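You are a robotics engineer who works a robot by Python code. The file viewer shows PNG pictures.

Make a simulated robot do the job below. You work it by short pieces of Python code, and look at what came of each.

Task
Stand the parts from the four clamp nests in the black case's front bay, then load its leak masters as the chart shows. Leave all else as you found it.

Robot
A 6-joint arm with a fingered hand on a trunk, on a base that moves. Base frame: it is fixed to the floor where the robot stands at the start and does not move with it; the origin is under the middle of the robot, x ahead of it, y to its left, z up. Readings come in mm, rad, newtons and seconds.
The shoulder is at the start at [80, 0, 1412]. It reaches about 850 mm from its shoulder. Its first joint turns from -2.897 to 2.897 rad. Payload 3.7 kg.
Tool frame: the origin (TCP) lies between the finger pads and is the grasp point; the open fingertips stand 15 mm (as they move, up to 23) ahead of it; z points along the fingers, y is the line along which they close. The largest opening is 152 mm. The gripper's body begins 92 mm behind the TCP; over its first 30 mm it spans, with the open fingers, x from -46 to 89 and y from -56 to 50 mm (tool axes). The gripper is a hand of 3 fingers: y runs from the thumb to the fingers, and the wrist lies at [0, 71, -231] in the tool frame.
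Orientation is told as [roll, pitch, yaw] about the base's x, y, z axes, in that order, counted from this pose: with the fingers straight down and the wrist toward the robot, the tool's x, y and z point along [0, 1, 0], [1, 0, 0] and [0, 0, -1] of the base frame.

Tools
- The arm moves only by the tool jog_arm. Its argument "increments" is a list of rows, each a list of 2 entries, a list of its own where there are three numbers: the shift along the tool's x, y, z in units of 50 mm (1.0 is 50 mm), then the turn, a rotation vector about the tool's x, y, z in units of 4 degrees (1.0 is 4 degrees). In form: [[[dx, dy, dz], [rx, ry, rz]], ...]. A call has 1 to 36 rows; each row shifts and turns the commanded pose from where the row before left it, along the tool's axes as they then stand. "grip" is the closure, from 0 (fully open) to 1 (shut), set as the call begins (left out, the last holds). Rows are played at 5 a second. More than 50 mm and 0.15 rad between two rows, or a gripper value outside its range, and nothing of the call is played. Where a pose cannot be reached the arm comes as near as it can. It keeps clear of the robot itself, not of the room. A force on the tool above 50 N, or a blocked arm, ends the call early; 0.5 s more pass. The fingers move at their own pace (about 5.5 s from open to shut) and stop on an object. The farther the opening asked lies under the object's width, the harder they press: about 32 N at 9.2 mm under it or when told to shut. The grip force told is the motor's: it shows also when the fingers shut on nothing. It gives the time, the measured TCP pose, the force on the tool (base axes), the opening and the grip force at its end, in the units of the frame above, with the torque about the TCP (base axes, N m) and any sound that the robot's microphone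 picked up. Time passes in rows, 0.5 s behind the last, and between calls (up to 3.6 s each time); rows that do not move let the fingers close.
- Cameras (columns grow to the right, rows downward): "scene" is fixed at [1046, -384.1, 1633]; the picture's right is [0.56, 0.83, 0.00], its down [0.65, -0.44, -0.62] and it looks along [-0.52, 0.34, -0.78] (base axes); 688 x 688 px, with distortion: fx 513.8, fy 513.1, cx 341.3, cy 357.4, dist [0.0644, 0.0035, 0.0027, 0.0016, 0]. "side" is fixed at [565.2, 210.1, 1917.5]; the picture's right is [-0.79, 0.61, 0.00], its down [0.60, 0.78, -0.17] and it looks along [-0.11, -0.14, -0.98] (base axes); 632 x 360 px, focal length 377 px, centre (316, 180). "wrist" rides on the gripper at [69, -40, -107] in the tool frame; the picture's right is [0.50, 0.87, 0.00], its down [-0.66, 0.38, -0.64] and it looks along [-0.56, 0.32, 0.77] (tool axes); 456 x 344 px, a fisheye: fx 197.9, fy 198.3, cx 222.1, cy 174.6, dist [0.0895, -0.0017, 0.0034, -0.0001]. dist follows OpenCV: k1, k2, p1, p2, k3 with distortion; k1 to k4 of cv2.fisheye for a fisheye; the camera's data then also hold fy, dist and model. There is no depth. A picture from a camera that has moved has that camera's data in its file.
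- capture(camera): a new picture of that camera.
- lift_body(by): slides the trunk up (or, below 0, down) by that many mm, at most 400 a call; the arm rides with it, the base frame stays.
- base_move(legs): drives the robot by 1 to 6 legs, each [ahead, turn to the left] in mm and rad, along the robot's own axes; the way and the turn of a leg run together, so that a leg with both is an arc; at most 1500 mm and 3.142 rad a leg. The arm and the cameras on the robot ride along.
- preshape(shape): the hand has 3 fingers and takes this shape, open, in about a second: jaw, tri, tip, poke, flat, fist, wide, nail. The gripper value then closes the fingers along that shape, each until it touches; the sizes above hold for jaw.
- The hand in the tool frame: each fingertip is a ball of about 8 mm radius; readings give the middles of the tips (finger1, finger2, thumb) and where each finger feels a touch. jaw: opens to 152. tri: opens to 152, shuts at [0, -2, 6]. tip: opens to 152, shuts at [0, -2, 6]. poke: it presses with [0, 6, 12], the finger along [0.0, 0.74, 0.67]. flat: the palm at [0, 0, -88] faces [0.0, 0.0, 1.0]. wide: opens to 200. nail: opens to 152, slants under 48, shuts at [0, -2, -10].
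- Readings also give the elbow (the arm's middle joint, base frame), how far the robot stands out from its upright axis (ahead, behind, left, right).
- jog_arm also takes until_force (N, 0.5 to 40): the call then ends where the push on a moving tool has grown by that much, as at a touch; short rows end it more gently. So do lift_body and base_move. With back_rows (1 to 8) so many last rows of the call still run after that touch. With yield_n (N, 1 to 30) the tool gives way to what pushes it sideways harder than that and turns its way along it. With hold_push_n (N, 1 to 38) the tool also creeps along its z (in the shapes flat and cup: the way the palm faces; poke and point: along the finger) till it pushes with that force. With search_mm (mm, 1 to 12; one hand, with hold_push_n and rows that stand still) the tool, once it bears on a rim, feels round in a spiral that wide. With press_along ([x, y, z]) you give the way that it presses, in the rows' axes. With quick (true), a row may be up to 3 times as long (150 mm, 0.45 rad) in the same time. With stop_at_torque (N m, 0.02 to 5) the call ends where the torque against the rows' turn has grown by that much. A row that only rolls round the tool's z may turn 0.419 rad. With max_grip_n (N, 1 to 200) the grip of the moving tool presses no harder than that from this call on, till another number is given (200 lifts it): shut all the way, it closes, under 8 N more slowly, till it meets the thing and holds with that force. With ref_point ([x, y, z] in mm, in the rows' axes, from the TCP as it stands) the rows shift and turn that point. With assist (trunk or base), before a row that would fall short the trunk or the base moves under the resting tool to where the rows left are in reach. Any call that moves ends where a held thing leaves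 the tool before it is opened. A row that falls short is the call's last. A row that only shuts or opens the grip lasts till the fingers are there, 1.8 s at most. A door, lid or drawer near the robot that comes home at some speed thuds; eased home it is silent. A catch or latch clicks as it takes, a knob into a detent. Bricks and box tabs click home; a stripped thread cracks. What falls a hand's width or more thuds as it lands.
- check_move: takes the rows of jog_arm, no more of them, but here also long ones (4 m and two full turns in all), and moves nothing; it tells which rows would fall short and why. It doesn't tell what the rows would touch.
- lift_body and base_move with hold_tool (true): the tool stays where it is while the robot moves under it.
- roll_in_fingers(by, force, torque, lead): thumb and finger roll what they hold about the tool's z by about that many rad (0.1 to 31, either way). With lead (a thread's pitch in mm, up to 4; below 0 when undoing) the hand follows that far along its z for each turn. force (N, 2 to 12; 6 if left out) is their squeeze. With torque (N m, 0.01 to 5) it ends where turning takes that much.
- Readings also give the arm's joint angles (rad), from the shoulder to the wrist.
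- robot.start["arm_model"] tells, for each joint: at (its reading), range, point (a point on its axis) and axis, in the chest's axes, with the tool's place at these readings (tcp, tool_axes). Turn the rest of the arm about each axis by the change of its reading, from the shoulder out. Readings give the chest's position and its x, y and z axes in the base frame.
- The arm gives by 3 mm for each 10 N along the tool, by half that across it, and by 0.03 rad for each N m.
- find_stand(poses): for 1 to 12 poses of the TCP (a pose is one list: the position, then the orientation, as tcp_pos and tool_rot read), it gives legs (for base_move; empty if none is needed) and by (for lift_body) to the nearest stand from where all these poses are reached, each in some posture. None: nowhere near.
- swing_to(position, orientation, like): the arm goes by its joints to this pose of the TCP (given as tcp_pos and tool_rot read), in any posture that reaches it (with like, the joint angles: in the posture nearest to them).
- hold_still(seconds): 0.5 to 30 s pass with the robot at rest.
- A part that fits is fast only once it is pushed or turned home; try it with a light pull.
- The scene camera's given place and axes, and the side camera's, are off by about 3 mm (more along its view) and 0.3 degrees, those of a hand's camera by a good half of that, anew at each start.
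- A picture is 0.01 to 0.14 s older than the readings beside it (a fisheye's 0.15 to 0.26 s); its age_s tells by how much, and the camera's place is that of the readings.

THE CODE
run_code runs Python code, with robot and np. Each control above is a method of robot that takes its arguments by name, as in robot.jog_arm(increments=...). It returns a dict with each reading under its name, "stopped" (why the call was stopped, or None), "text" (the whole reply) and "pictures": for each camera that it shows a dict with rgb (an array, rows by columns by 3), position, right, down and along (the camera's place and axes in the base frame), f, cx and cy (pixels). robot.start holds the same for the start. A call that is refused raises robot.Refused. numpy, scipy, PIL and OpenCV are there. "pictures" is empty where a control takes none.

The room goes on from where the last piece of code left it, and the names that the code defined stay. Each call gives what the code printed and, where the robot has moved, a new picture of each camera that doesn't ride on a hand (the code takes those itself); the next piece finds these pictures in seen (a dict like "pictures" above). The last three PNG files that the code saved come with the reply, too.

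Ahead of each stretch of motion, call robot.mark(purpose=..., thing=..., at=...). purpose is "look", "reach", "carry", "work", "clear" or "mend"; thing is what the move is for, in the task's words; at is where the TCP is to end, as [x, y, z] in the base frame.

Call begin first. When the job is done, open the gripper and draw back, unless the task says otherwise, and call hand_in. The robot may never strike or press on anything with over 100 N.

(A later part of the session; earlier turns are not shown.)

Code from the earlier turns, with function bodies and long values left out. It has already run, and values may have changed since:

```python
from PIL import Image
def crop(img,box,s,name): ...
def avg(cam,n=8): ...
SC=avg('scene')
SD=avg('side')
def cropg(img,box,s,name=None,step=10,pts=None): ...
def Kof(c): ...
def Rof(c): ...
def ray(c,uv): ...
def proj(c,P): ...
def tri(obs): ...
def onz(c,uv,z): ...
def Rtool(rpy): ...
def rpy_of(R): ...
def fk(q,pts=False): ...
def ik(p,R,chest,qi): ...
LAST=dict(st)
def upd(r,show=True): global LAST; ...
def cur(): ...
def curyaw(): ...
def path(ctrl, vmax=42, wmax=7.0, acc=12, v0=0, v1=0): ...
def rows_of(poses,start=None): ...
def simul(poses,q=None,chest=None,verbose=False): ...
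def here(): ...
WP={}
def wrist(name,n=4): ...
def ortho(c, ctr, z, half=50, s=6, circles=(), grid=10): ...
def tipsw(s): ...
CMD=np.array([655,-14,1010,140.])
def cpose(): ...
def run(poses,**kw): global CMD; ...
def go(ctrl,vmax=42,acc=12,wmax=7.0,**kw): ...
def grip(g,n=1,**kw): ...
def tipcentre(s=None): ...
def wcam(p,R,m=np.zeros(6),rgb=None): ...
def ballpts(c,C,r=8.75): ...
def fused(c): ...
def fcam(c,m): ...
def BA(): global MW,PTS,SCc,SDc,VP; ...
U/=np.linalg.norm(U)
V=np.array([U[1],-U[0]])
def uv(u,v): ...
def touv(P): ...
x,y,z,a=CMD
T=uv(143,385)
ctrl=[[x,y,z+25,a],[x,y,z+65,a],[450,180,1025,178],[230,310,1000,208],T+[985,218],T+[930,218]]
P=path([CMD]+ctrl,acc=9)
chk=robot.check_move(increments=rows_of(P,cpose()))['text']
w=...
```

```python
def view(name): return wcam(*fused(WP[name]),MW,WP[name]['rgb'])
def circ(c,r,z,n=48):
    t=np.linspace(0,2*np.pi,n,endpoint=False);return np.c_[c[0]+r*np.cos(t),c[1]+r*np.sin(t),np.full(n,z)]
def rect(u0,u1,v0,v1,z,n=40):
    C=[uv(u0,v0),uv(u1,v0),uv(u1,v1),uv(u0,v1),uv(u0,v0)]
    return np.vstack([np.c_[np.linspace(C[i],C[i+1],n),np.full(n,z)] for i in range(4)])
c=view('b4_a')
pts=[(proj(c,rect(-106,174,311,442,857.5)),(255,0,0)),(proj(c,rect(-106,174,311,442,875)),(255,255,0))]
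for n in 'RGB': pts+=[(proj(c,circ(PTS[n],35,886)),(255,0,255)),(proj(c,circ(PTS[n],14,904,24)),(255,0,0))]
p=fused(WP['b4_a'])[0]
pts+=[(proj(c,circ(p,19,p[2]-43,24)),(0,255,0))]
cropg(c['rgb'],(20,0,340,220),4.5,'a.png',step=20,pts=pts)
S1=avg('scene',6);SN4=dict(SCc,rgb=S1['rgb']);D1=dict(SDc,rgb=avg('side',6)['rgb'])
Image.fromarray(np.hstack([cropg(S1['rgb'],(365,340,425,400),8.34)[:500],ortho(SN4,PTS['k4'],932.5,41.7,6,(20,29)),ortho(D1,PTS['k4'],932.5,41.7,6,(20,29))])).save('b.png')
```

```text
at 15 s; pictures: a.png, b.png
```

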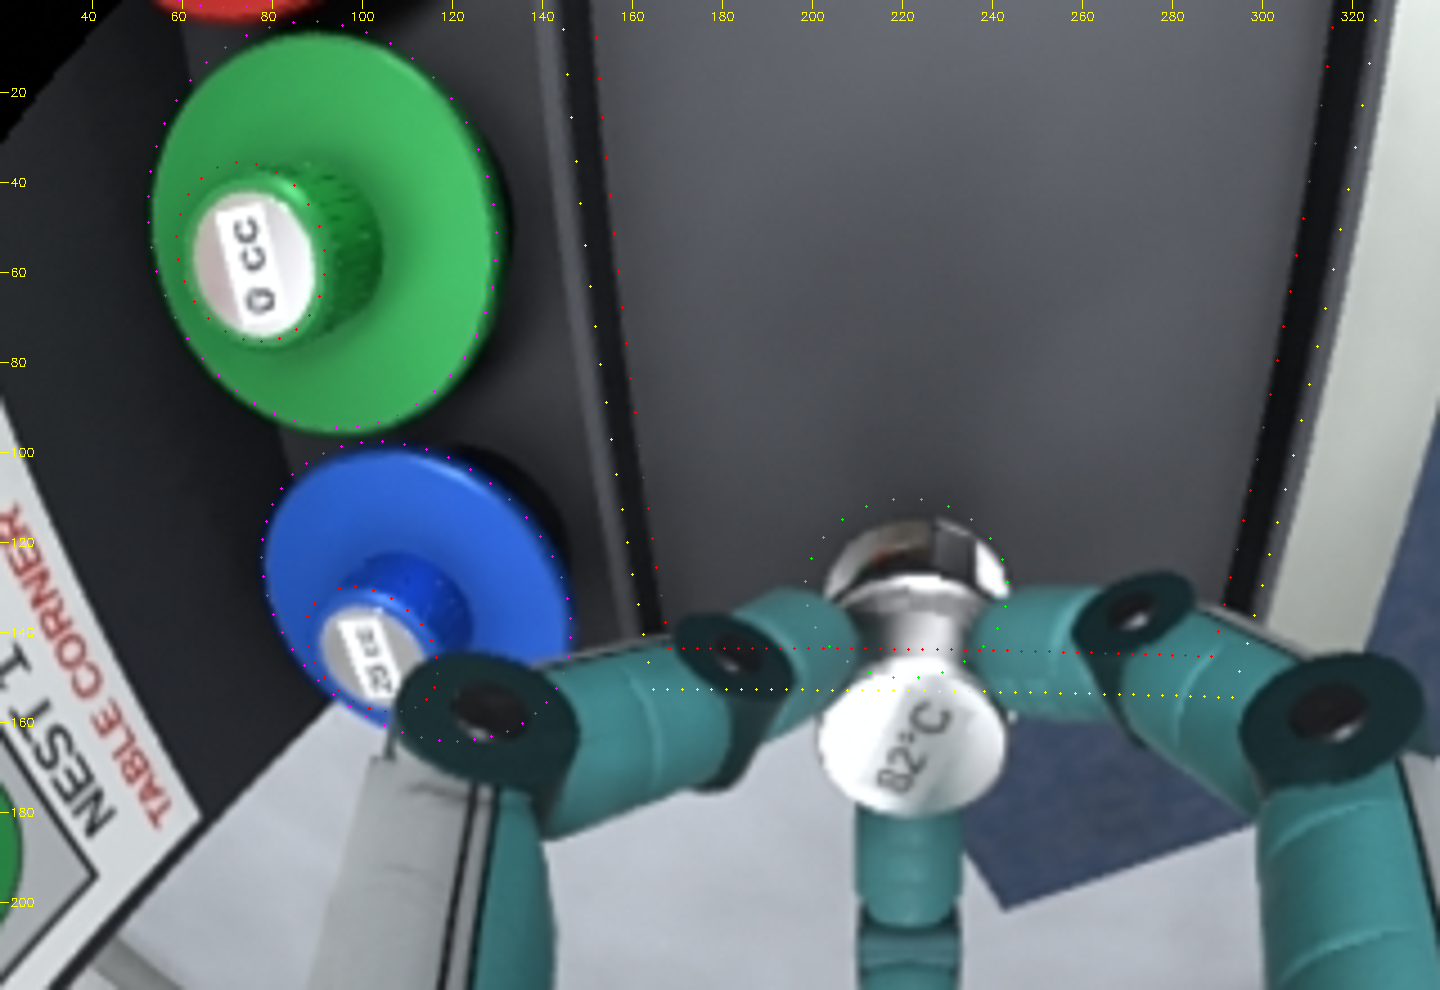

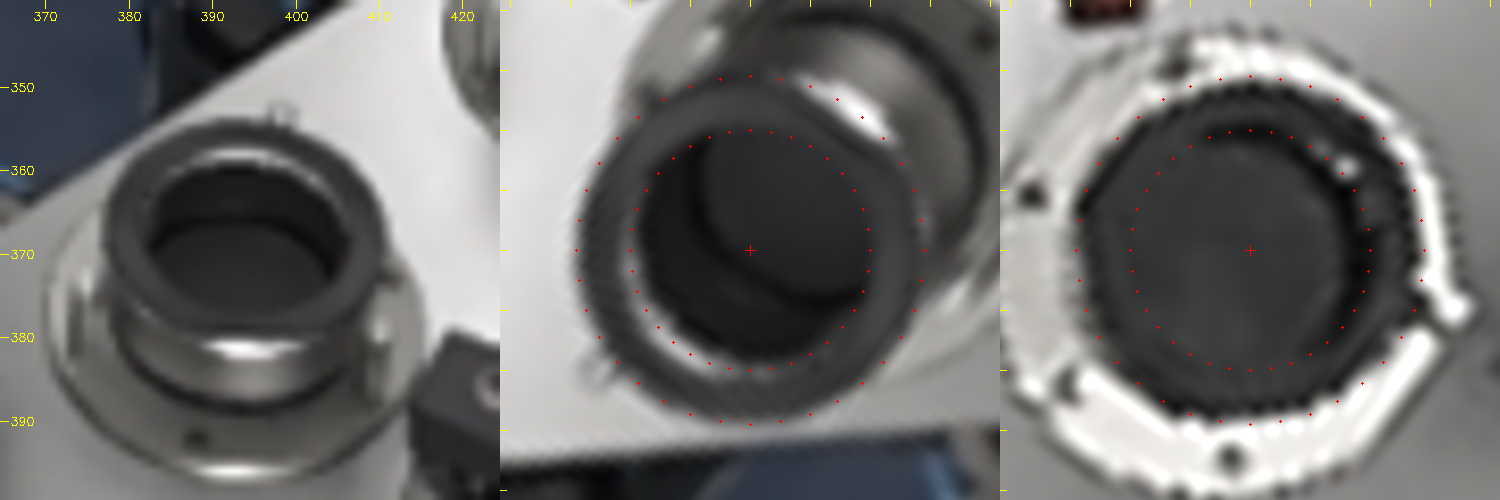

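```python
def down_to(zc,over=6,f=3,**kw):
    zs=[];z=CMD[2]
    while z>zc-over:
        z-= 5 if z-5>zc+3 else 2
        zs.append([CMD[0],CMD[1],z,CMD[3]])
    global PRE; PRE=CMD.copy()
    return run(zs,until_force=f,**kw)
r=down_to(902,over=9)
w=wrist('b4_b');cropg(w['rgb'],(0,0,456,344),2.6,'a.png',step=20)
print(fused(w)[0])
```

```text
{'stopped': "stopped in row 11: the force on the tool changed by as much as was asked; the commanded pose now lies on the row's line, as far along as the tool got", 'time': 17.6, 'tcp_pos': [16.6, 410.6, 901.8], 'tool_rot': [-0.003, -0.004, -2.479], 'force': [-0.3, 0.2, 0.2], 'wrist_torque': [0.05, 0.03, -0.01], 'width': 22.4, 'finger_force': 17.7, 'fingertips': [[17.3, 9.7, 6.7], [-19.6, 11.1, 5.9], [0.1, -18.4, 5.6]], 'joint angles': [-1.881, 0.293, 0.0, 1.705, -0.649, -1.688, -2.103], 'chest position': [-0.8, -0.2, 1372.1]}
  >> touch: [[11.1, 7.0, 6.6], [-14.0, 8.8, 6.6], [0.1, -12.9, 5.8]] | joints allow a turn about the tool's z of: [0.524, -0.873] | stopped in row 11: the force on the tool changed by as much as was asked; the commanded pose now lies on the row's line, as far along as the tool got
STOPPED stopped in row 11: the force on the tool changed by as much as was asked; the commanded pose now lies on the row's line, as far along as the tool got
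[ 16.63 410.09 901.46]
at 18 s; pictures: scene, side, a.png
```

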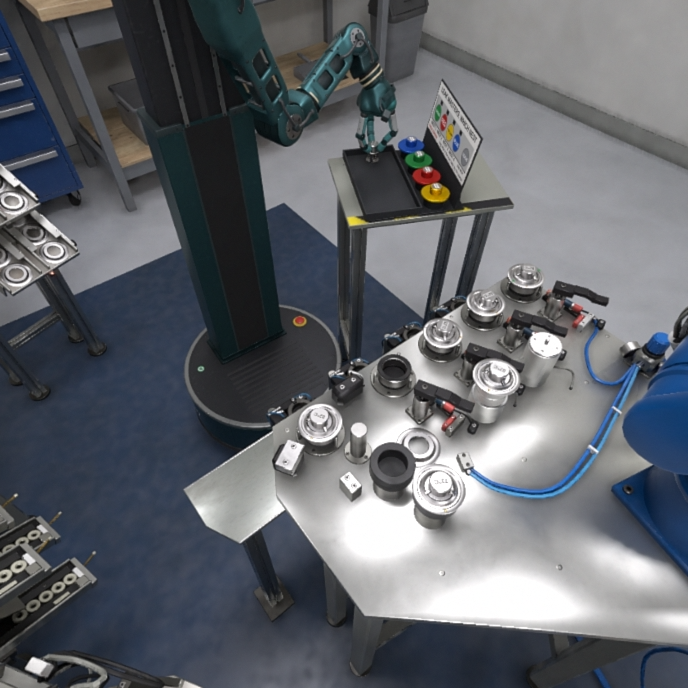

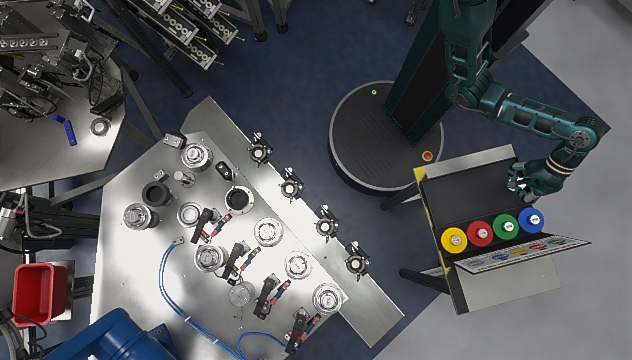

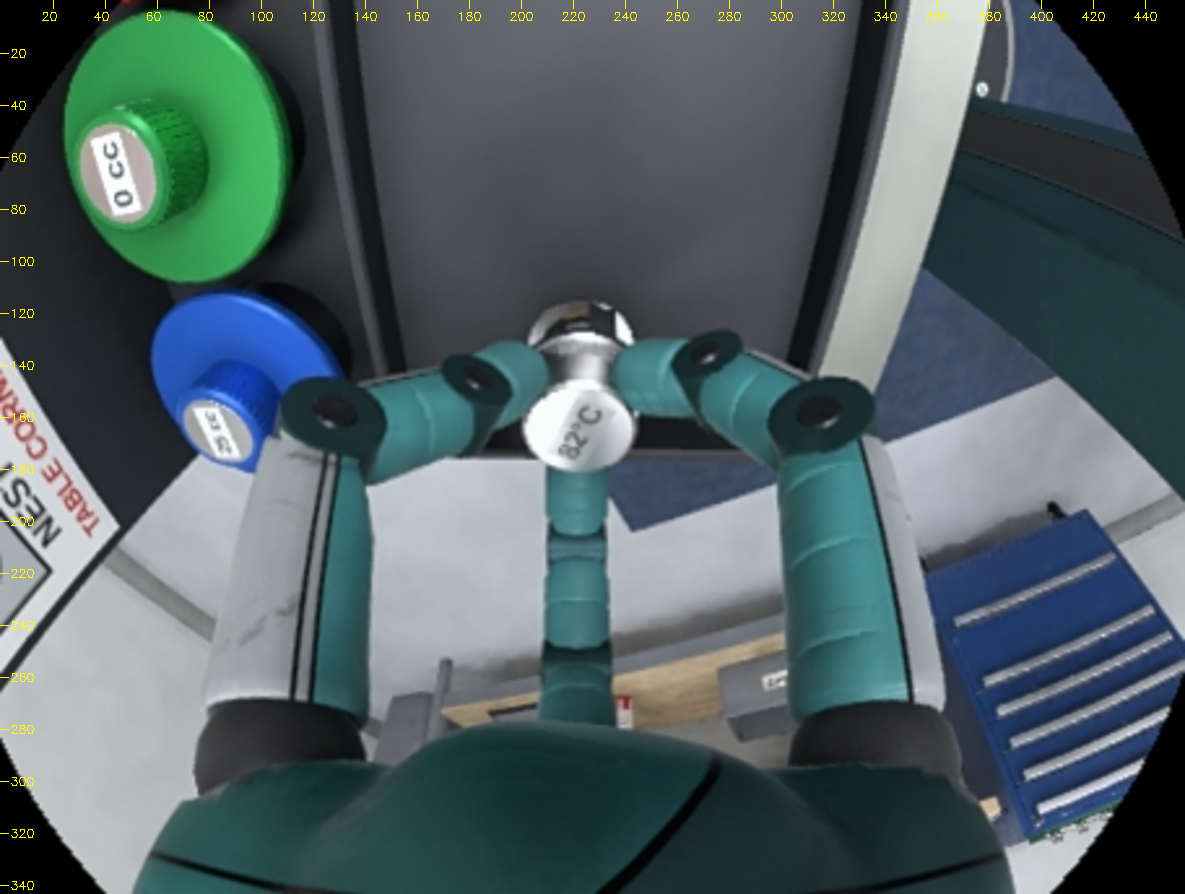

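```python
CMD=np.r_[PRE[:2],901.5,PRE[3]]
ct=wcam(np.zeros(3),np.eye(3),MW)
def knuckle(px,fi,off=10):
    a=np.radians([30,150,270][fi]);e=np.array([np.cos(a),np.sin(a),0]);n=np.array([-e[1],e[0],0]);n*=np.sign(n@ct['position'])
    d=ray(ct,px)[0];t=(off-n@ct['position'])/(n@d);P=ct['position']+t*d;return np.array([P@e,P[2]])
print('open50',knuckle((103,153),2),knuckle((337,153),0),knuckle((160,135),2,9),knuckle((292,127),0,9))
print('held',knuckle((128,157),2),knuckle((315,158),0),knuckle((183,144),2,9),knuckle((271,135),0,9))
ims=[]
for k,cl in (('k4','cl4'),('k3','cl3'),('k2','cl2'),('k1','cl1')):
    c=PTS[k][:2]+[50,0]
    ims.append(np.vstack([ortho(dict(SCc,rgb=SC['rgb']),c,978,50,4),ortho(dict(SDc,rgb=SD['rgb']),c,978,50,4)]))
Image.fromarray(np.hstack(ims)).save('a.png')
```

```text
open50 [ 60.22 -46.42] [ 59.65 -46.18] [ 42.62 -15.59] [ 49.55 -12.64]
held [ 50.54 -42.67] [ 50.8  -43.69] [ 29.25 -14.24] [ 37.32 -11.12]
at 18 s; pictures: a.png
```

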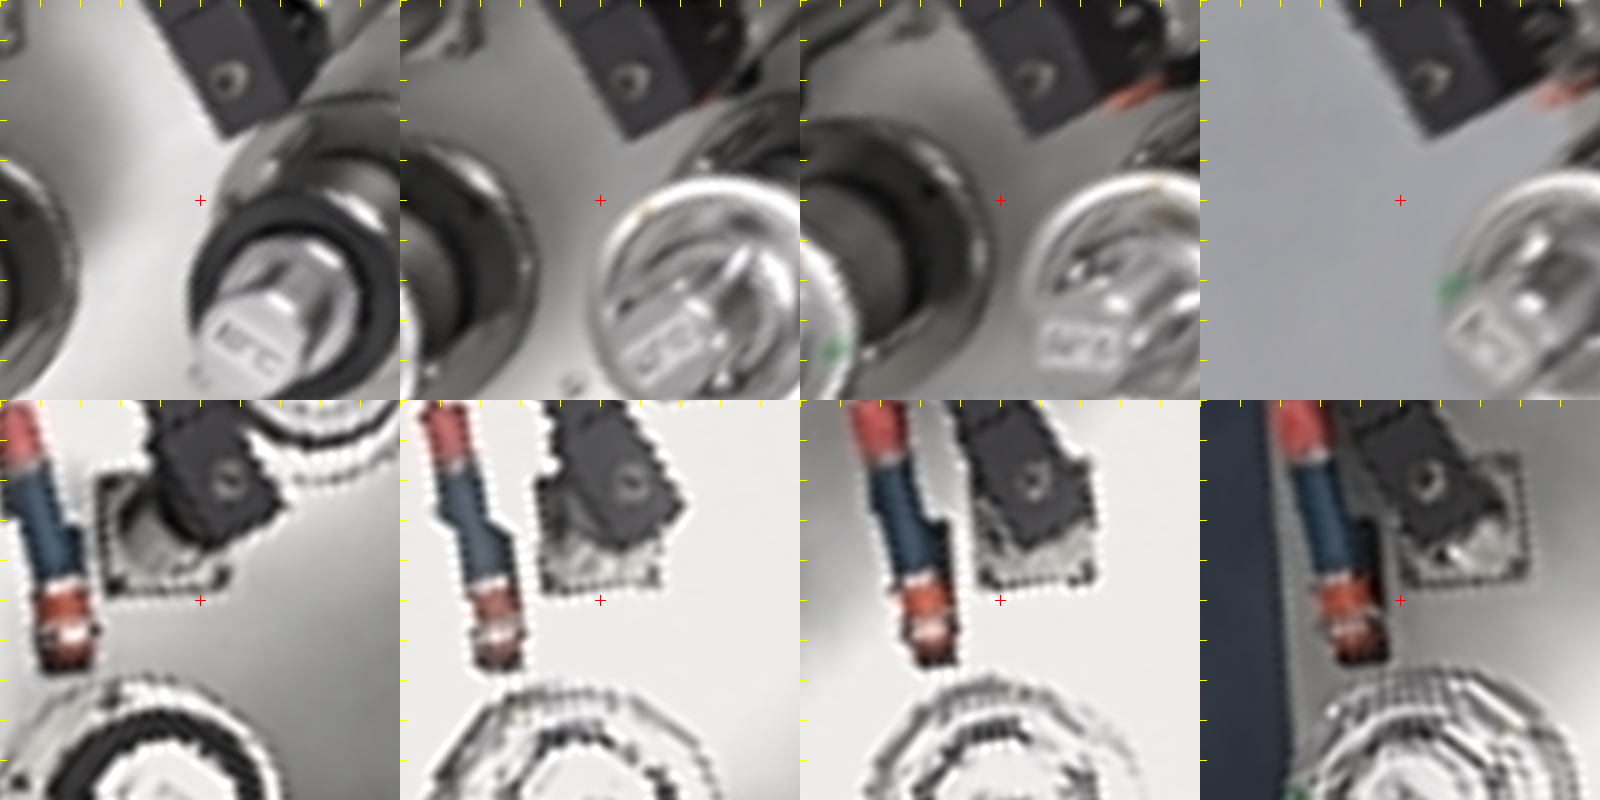

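```python
OPEN=0.69
def travel(ctrl,acc=9,vmax=42,**kw):
    P=path([CMD]+list(ctrl),acc=acc,vmax=vmax); simul(P)
    chk=robot.check_move(increments=rows_of(P,cpose()))['text']
    if not chk.startswith('every'): raise Exception(chk)
    return run(P,**kw)
def release(thing):
    robot.mark(purpose='clear',thing=thing,at=[float(v) for v in CMD[:3]])
    return grip(OPEN)
r=release('part from clamp nest 4')
wrist('b4_c')
x,y,z,a=CMD;K=PTS['k3']
robot.mark(purpose='reach',thing='part in clamp nest 3',at=[float(K[0]),float(K[1]),955])
r=travel([[x,y,z+15,a],[x,y,z+55,a],[250,300,975,205],[520,165,1010,170],[K[0],K[1],1020,155],[K[0],K[1],985,155]])
w=wrist('n3_a');c=view('n3_a')
A=cropg(c['rgb'],(140,60,300,220),5,pts=[(proj(c,circ(K,13.5,955.7,24)),(255,0,0)),(proj(c,circ(K,34.5,936)),(255,0,255))])
B=cropg(WP['b4_c']['rgb'],(140,60,300,220),5)
Image.fromarray(np.hstack([A,B])).save('a.png')
```

```text
{'stopped': None, 'time': 18.9, 'tcp_pos': [18.8, 409.0, 900.6], 'tool_rot': [-0.001, -0.004, -2.479], 'force': [0.0, -0.8, 0.1], 'wrist_torque': [-0.02, -0.02, 0.0], 'width': 45.5, 'finger_force': 0.0, 'fingertips': [[26.7, 16.4, 6.8], [-27.8, 16.2, 5.5], [-0.2, -31.8, 7.3]], 'joint angles': [-1.88, 0.291, 0.0, 1.707, -0.648, -1.688, -2.107], 'chest position': [-0.8, -0.3, 1372.1]}
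  >> mean force: [-0.39, 0.05, 0.26] | joints allow a turn about the tool's z of: [0.524, -0.873]
  meas-cmd [ 0.13 -1.27 -0.9  -1.   -4.   -0.04]
rows 23 maxerr 0.0 qmin [-1.88  0.15  0.    1.18 -0.67 -1.86 -2.73] qmax [-0.26  0.77  0.    2.24 -0.38 -1.39 -2.12] maxstep 0.15
{'stopped': None, 'time': 23.9, 'tcp_pos': [644.6, 103.9, 982.9], 'tool_rot': [0.002, -0.002, 2.706], 'force': [-0.6, -0.2, 0.4], 'wrist_torque': [0.01, -0.02, 0.01], 'width': 45.7, 'finger_force': 0.1, 'fingertips': [[26.7, 16.4, 6.8], [-27.8, 16.2, 5.5], [-0.2, -31.8, 7.3]], 'joint angles': [-0.262, 0.768, 0.0, 1.175, -0.433, -1.391, -2.489], 'chest position': [-0.8, -0.4, 1372.1]}
  >> joints allow a turn about the tool's z of: [1.047, -0.349]
  meas-cmd [-0.4   1.2  -2.1   2.   -2.    0.04]
at 24 s; pictures: scene, side, a.png
```

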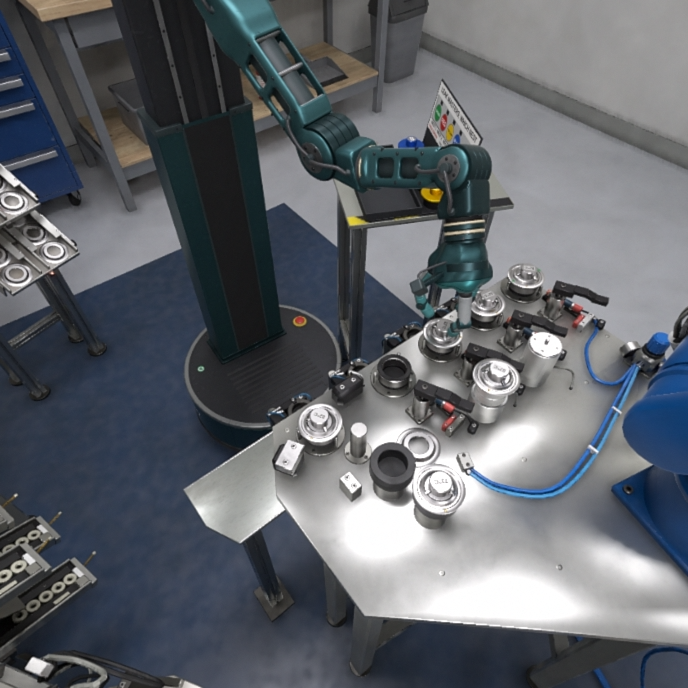

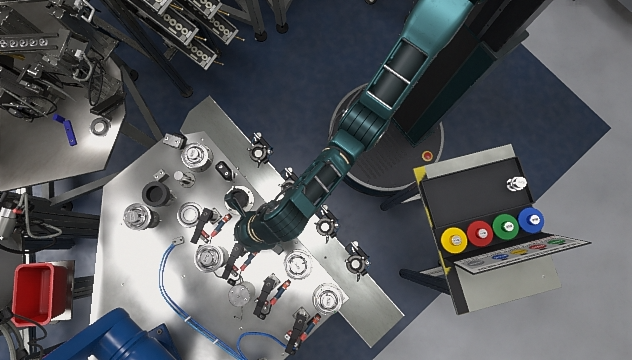

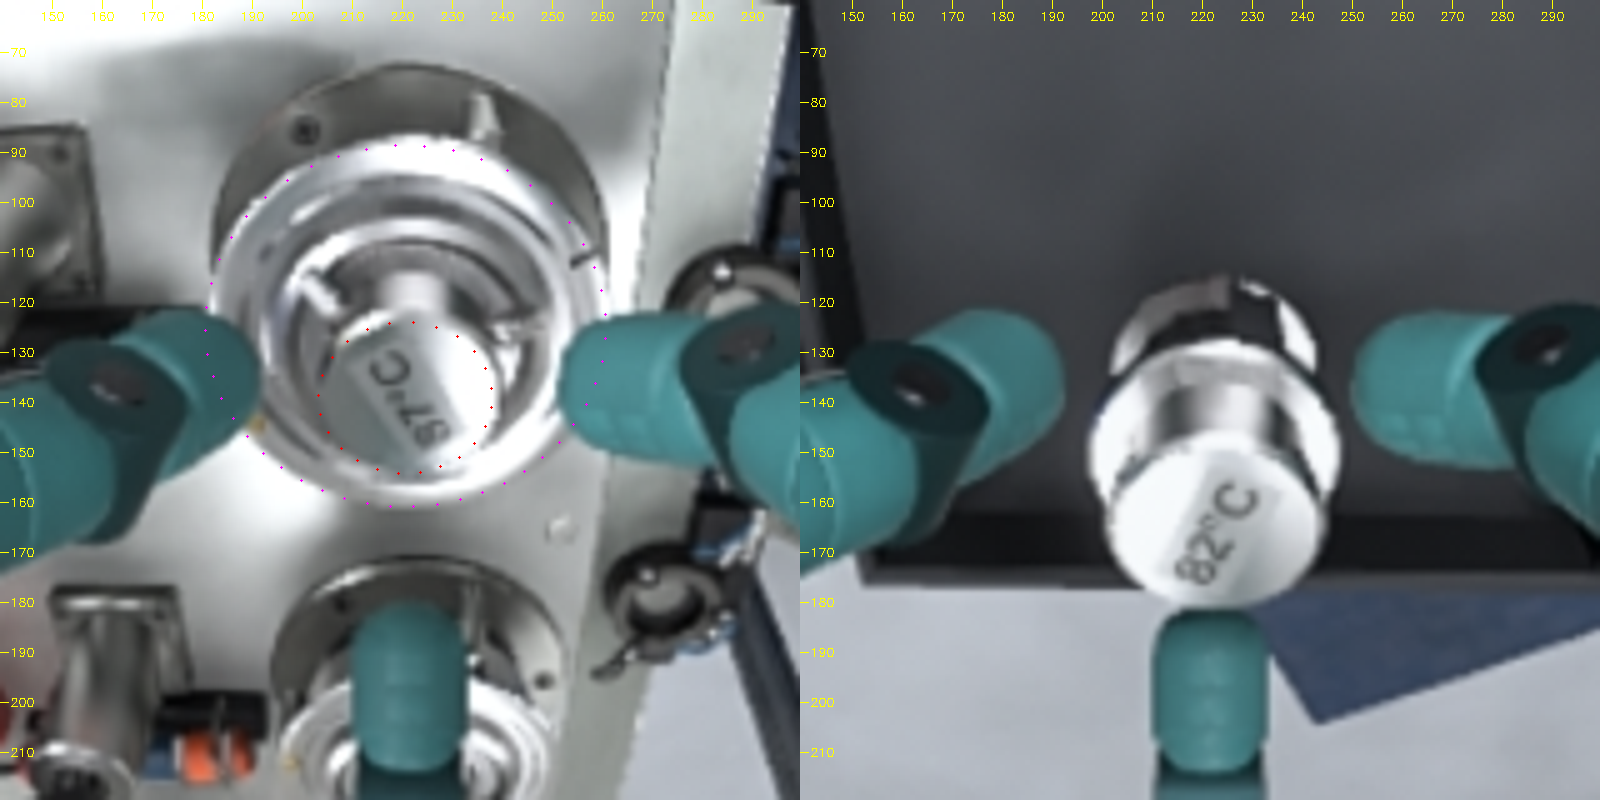

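```python
def offset(name):
    p,R=fused(WP[name]); return p-CMD[:3]
def pick(name,target,z,tag):
    off=offset(name);print('off',off)
    r=go([[target[0]-off[0],target[1]-off[1],z-off[2],CMD[3]]],vmax=20,acc=7)
    if r['stopped'] or np.linalg.norm(r['force'])>4: raise Exception('touch on the way down')
    wrist(tag+'_pre')
    r=grip(1.0,max_grip_n=20)
    wrist(tag+'_grip');print(tipcentre(),fused(WP[tag+'_pre'])[0],fused(WP[tag+'_grip'])[0])
    Image.fromarray(np.hstack([cropg(WP[tag+k]['rgb'],(140,60,300,220),5) for k in('_pre','_grip')])).save('a.png')
    return r
K3=onz(c,(221.3,137.8),955.7);print(K3,proj(c,PTS['k3']))
r=pick('n3_a',(644.6,102.0),955.5,'n3')
```

```text
[644.55 101.02 955.7 ] [[220.53 139.73]]
off [-0.4   1.23 -2.29]
{'stopped': None, 'time': 25.0, 'tcp_pos': [645.3, 101.2, 956.2], 'tool_rot': [0.002, -0.002, 2.706], 'force': [0.1, 0.6, 0.6], 'wrist_torque': [0.01, 0.0, -0.02], 'width': 45.7, 'finger_force': 0.1, 'fingertips': [[26.7, 16.4, 6.8], [-27.8, 16.2, 5.5], [-0.2, -31.8, 7.3]], 'joint angles': [-0.257, 0.747, 0.0, 1.114, -0.438, -1.314, -2.457], 'chest position': [-0.5, -0.3, 1372.1]}
  >> joints allow a turn about the tool's z of: [0.873, -0.349]
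  meas-cmd [ 0.3   0.43 -1.59  2.   -2.    0.04]
{'stopped': None, 'time': 26.5, 'tcp_pos': [644.5, 102.5, 957.4], 'tool_rot': [0.0, -0.004, 2.706], 'force': [0.0, 0.2, 1.8], 'wrist_torque': [0.02, 0.07, 0.01], 'width': 27.3, 'finger_force': 6.6, 'fingertips': [[19.5, 10.9, 4.7], [-18.6, 10.1, 5.6], [-0.3, -21.1, 6.1]], 'joint angles': [-0.257, 0.747, 0.0, 1.115, -0.436, -1.318, -2.459], 'chest position': [-1.0, -0.3, 1372.1]}
  >> mean force: [-0.07, 0.28, 1.05] | touch: [[13.7, 7.9, 8.3], [-14.0, 8.4, 9.9], [0.8, -13.2, 6.1]] | joints allow a turn about the tool's z of: [0.873, -0.349]
  meas-cmd [-0.5   1.73 -0.39  0.   -4.    0.04]
[ 0.66  0.43 21.55] [645.35 101.38 955.81] [644.47 102.34 956.85]
at 27 s; pictures: scene, side, a.png
```

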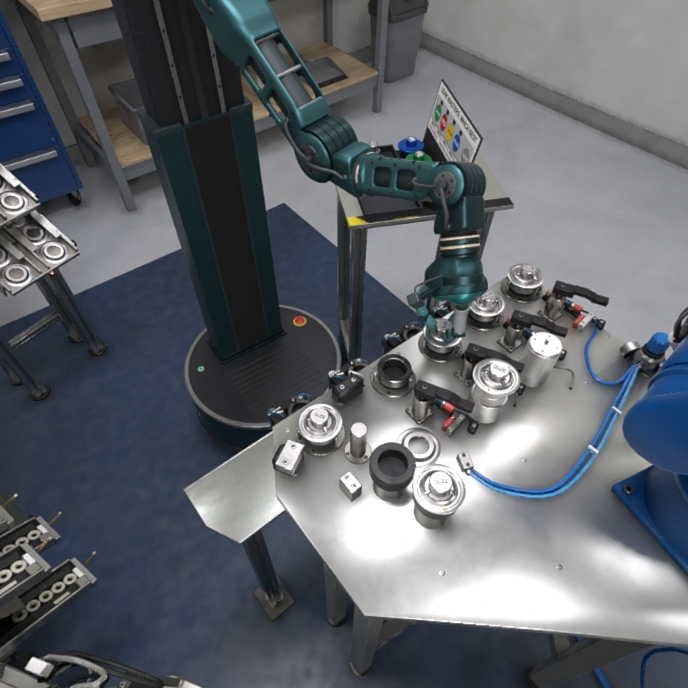

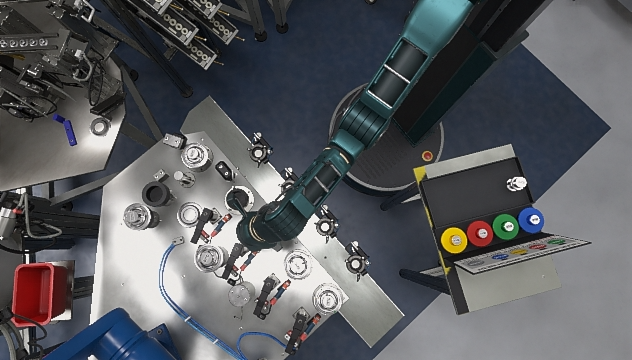

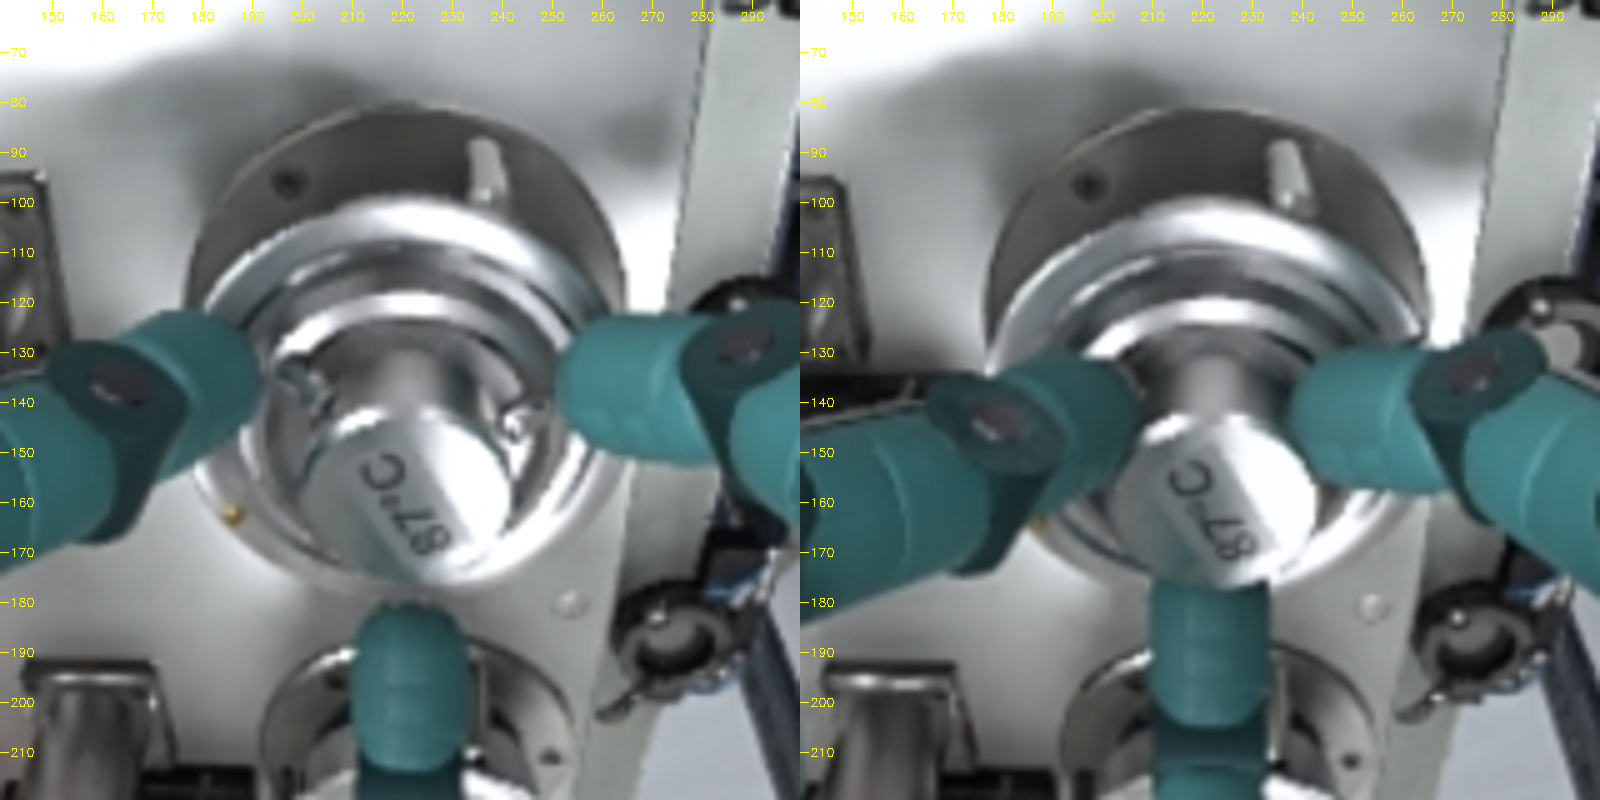

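```python
print(touv(onz(view('b4_c'),(222.8,165),902.5)))
x,y,z,a=CMD;T=uv(85,358)
robot.mark(purpose='carry',thing='part from clamp nest 3 to the front bay',at=T+[903])
r=travel([[x,y,z+22,a],[x,y,z+60,a],[450,210,1015,187],[250,290,990,210],T+[975,218],T+[920,218]],acc=8)
w=wrist('b3_a');c=view('b3_a')
cropg(w['rgb'],(0,0,456,344),2.6,'a.png',step=20,pts=[(proj(c,rect(-106,174,311,442,857.5)),(255,0,0))])
S1=avg('scene',4);cropg(S1['rgb'],(320,80,480,235),6,'b.png')
```

```text
[145.39 381.92 902.5 ]
rows 23 maxerr 0.0 qmin [-1.8   0.14  0.    1.13 -0.64 -1.9  -2.83] qmax [-0.26  0.78  0.    2.31 -0.31 -1.33 -2.25] maxstep 0.17
{'stopped': None, 'time': 31.6, 'tcp_pos': [59.4, 363.0, 919.2], 'tool_rot': [-0.002, -0.003, -2.478], 'force': [-0.6, -0.8, -1.1], 'wrist_torque': [-0.02, -0.04, 0.02], 'width': 27.1, 'finger_force': 20.4, 'fingertips': [[17.9, 10.3, 4.7], [-17.3, 9.8, 5.3], [-0.1, -18.9, 5.2]], 'joint angles': [-1.801, 0.155, 0.0, 1.979, -0.632, -1.752, -2.244], 'chest position': [-0.7, -0.1, 1372.1]}
  >> touch: [[13.4, 7.8, 4.6], [-12.4, 7.2, 6.0], [-0.5, -14.9, 7.0]] | joints allow a turn about the tool's z of: [0.349, -0.698]
  meas-cmd [-2.12  0.23 -0.8  -2.   -3.    0.02]
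at 32 s; pictures: scene, side, a.png, b.png
```

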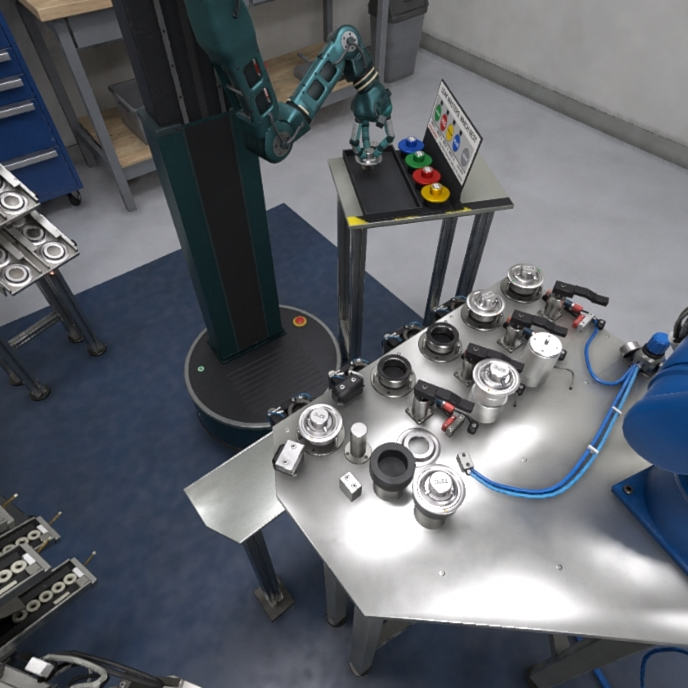

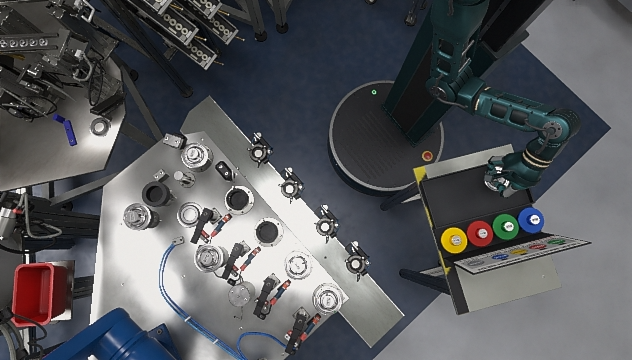

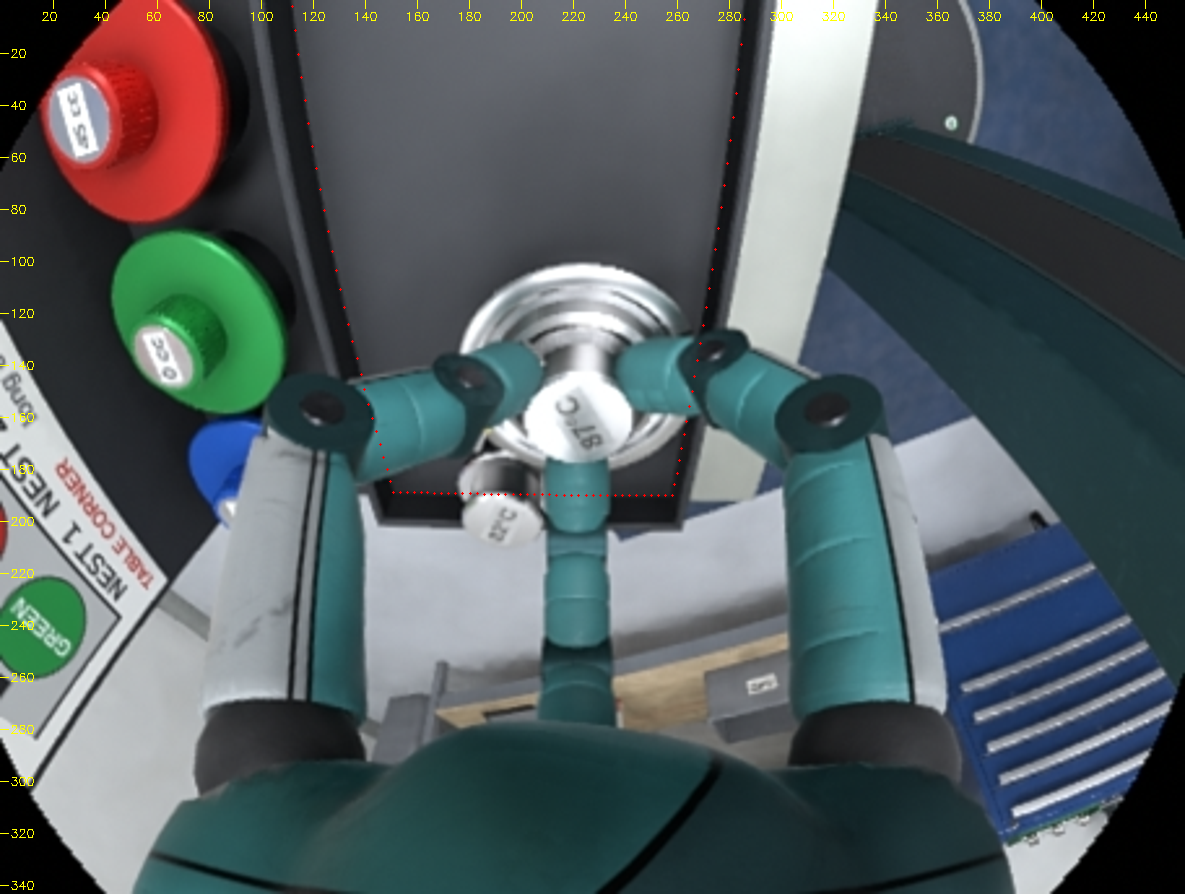

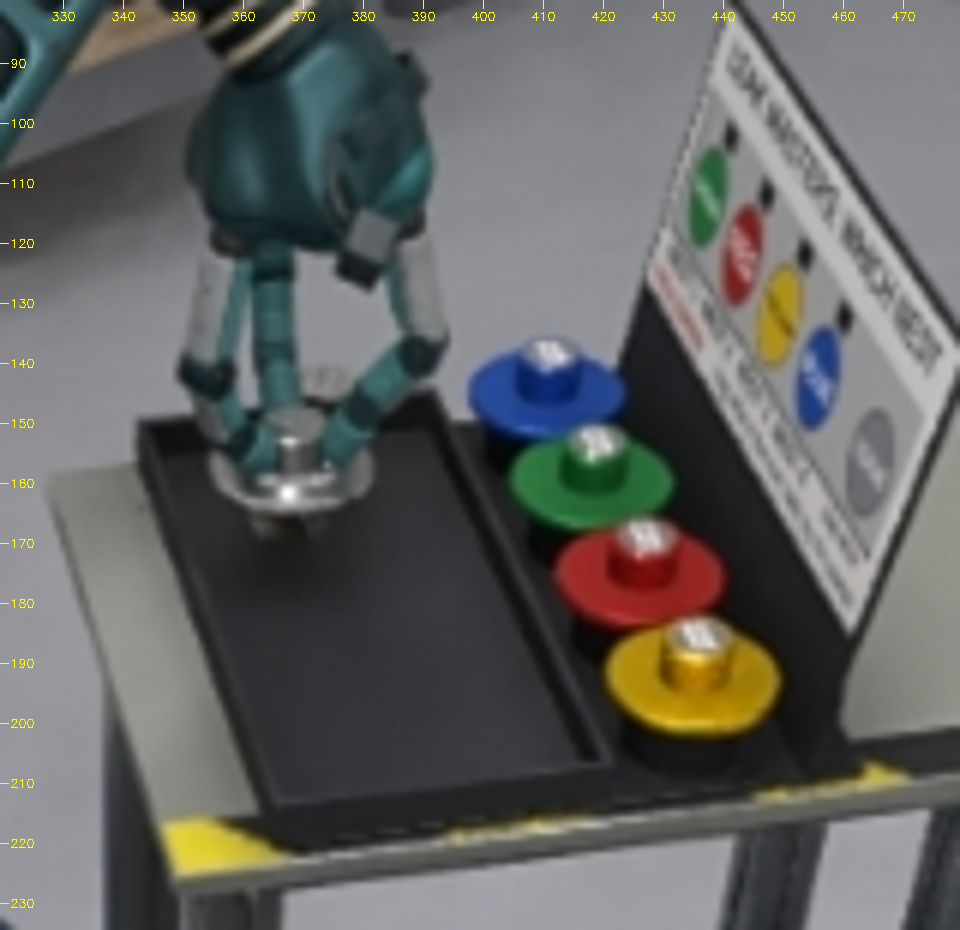

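```python
def setdown(zc,tag,over=7,f=3):
    global CMD
    r=down_to(zc,over=over,f=f); w=wrist(tag); p=fused(w)[0]; print('touch at',p)
    if r['stopped']: CMD=np.r_[PRE[:2],p[2]+0.5,PRE[3]]
    return r,p
r,p=setdown(903,'b3_b')
if r['stopped'] and abs(p[2]-903.3)<2.5:
    r=release('part from clamp nest 3'); wrist('b3_c')
    x,y,z,a=CMD;K=PTS['k2']
    robot.mark(purpose='reach',thing='part in clamp nest 2',at=[float(K[0]),float(K[1]),956])
    r=travel([[x,y,z+15,a],[x,y,z+55,a],[280,300,975,207],[520,245,1010,185],[K[0],K[1]-1,1020,175],[K[0],K[1]-1,985,175]])
    w=wrist('n2_a');c=view('n2_a')
    A=cropg(c['rgb'],(140,60,300,220),5,pts=[(proj(c,circ(K,13.5,955.7,24)),(255,0,0)),(proj(c,circ(K,35,935.5)),(255,0,255))])
    B=cropg(WP['b3_c']['rgb'],(140,60,300,220),5)
    Image.fromarray(np.hstack([A,B])).save('a.png')
    cropg(w['rgb'],(0,0,456,344),2.6,'b.png',step=20)
else:
    cropg(WP['b3_b']['rgb'],(0,0,456,344),2.6,'a.png',step=20)
```

```text
{'stopped': "stopped in row 8: the force on the tool changed by as much as was asked; the commanded pose now lies on the row's line, as far along as the tool got", 'time': 33.7, 'tcp_pos': [59.6, 362.4, 902.7], 'tool_rot': [-0.002, -0.003, -2.478], 'force': [0.4, 0.7, -0.2], 'wrist_torque': [0.0, 0.02, 0.01], 'width': 26.8, 'finger_force': 20.3, 'fingertips': [[17.9, 10.3, 4.7], [-17.3, 9.8, 5.3], [-0.1, -18.9, 5.2]], 'joint angles': [-1.803, 0.134, 0.0, 1.936, -0.627, -1.702, -2.204], 'chest position': [-0.7, -0.4, 1372.1]}
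  >> touch: [[13.2, 7.4, 5.7], [-12.1, 6.7, 5.6], [-0.3, -15.5, 7.4]] | joints allow a turn about the tool's z of: [0.524, -0.698] | stopped in row 8: the force on the tool changed by as much as was asked; the commanded pose now lies on the row's line, as far along as the tool got
STOPPED stopped in row 8: the force on the tool changed by as much as was asked; the commanded pose now lies on the row's line, as far along as the tool got
touch at [ 59.41 362.07 902.58]
{'stopped': None, 'time': 34.9, 'tcp_pos': [60.5, 362.9, 901.1], 'tool_rot': [-0.002, -0.003, -2.478], 'force': [0.0, 0.3, 0.9], 'wrist_torque': [-0.02, 0.02, 0.0], 'width': 48.2, 'finger_force': 0.0, 'fingertips': [[27.1, 15.9, 6.0], [-27.4, 15.9, 5.5], [0.3, -30.8, 5.7]], 'joint angles': [-1.799, 0.134, 0.0, 1.934, -0.625, -1.7, -2.208], 'chest position': [-0.8, -0.3, 1372.1]}
  >> mean force: [0.04, -0.32, 1.06] | joints allow a turn about the tool's z of: [0.524, -0.698]
  meas-cmd [-1.02  0.13 -1.98 -2.   -3.    0.02]
rows 21 maxerr 0.0 qmin [-1.8   0.14  0.    1.08 -0.64 -1.84 -2.79] qmax [-0.43  0.82  0.    2.21 -0.3  -1.29 -2.22] maxstep 0.16
{'stopped': None, 'time': 39.6, 'tcp_pos': [631.1, 220.0, 983.9], 'tool_rot': [0.001, -0.002, 3.052], 'force': [0.5, 0.0, 0.1], 'wrist_torque': [0.03, 0.01, -0.03], 'width': 48.5, 'finger_force': 0.1, 'fingertips': [[28.0, 15.4, 5.5], [-27.4, 15.9, 5.5], [0.3, -30.8, 5.7]], 'joint angles': [-0.44, 0.812, 0.0, 1.091, -0.34, -1.295, -2.623], 'chest position': [-0.6, -0.3, 1372.1]}
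  >> joints allow a turn about the tool's z of: [0.873, -0.349]
  meas-cmd [-0.71  2.35 -1.1   1.   -2.   -0.13]
at 40 s; pictures: scene, side, a.png, b.png
```

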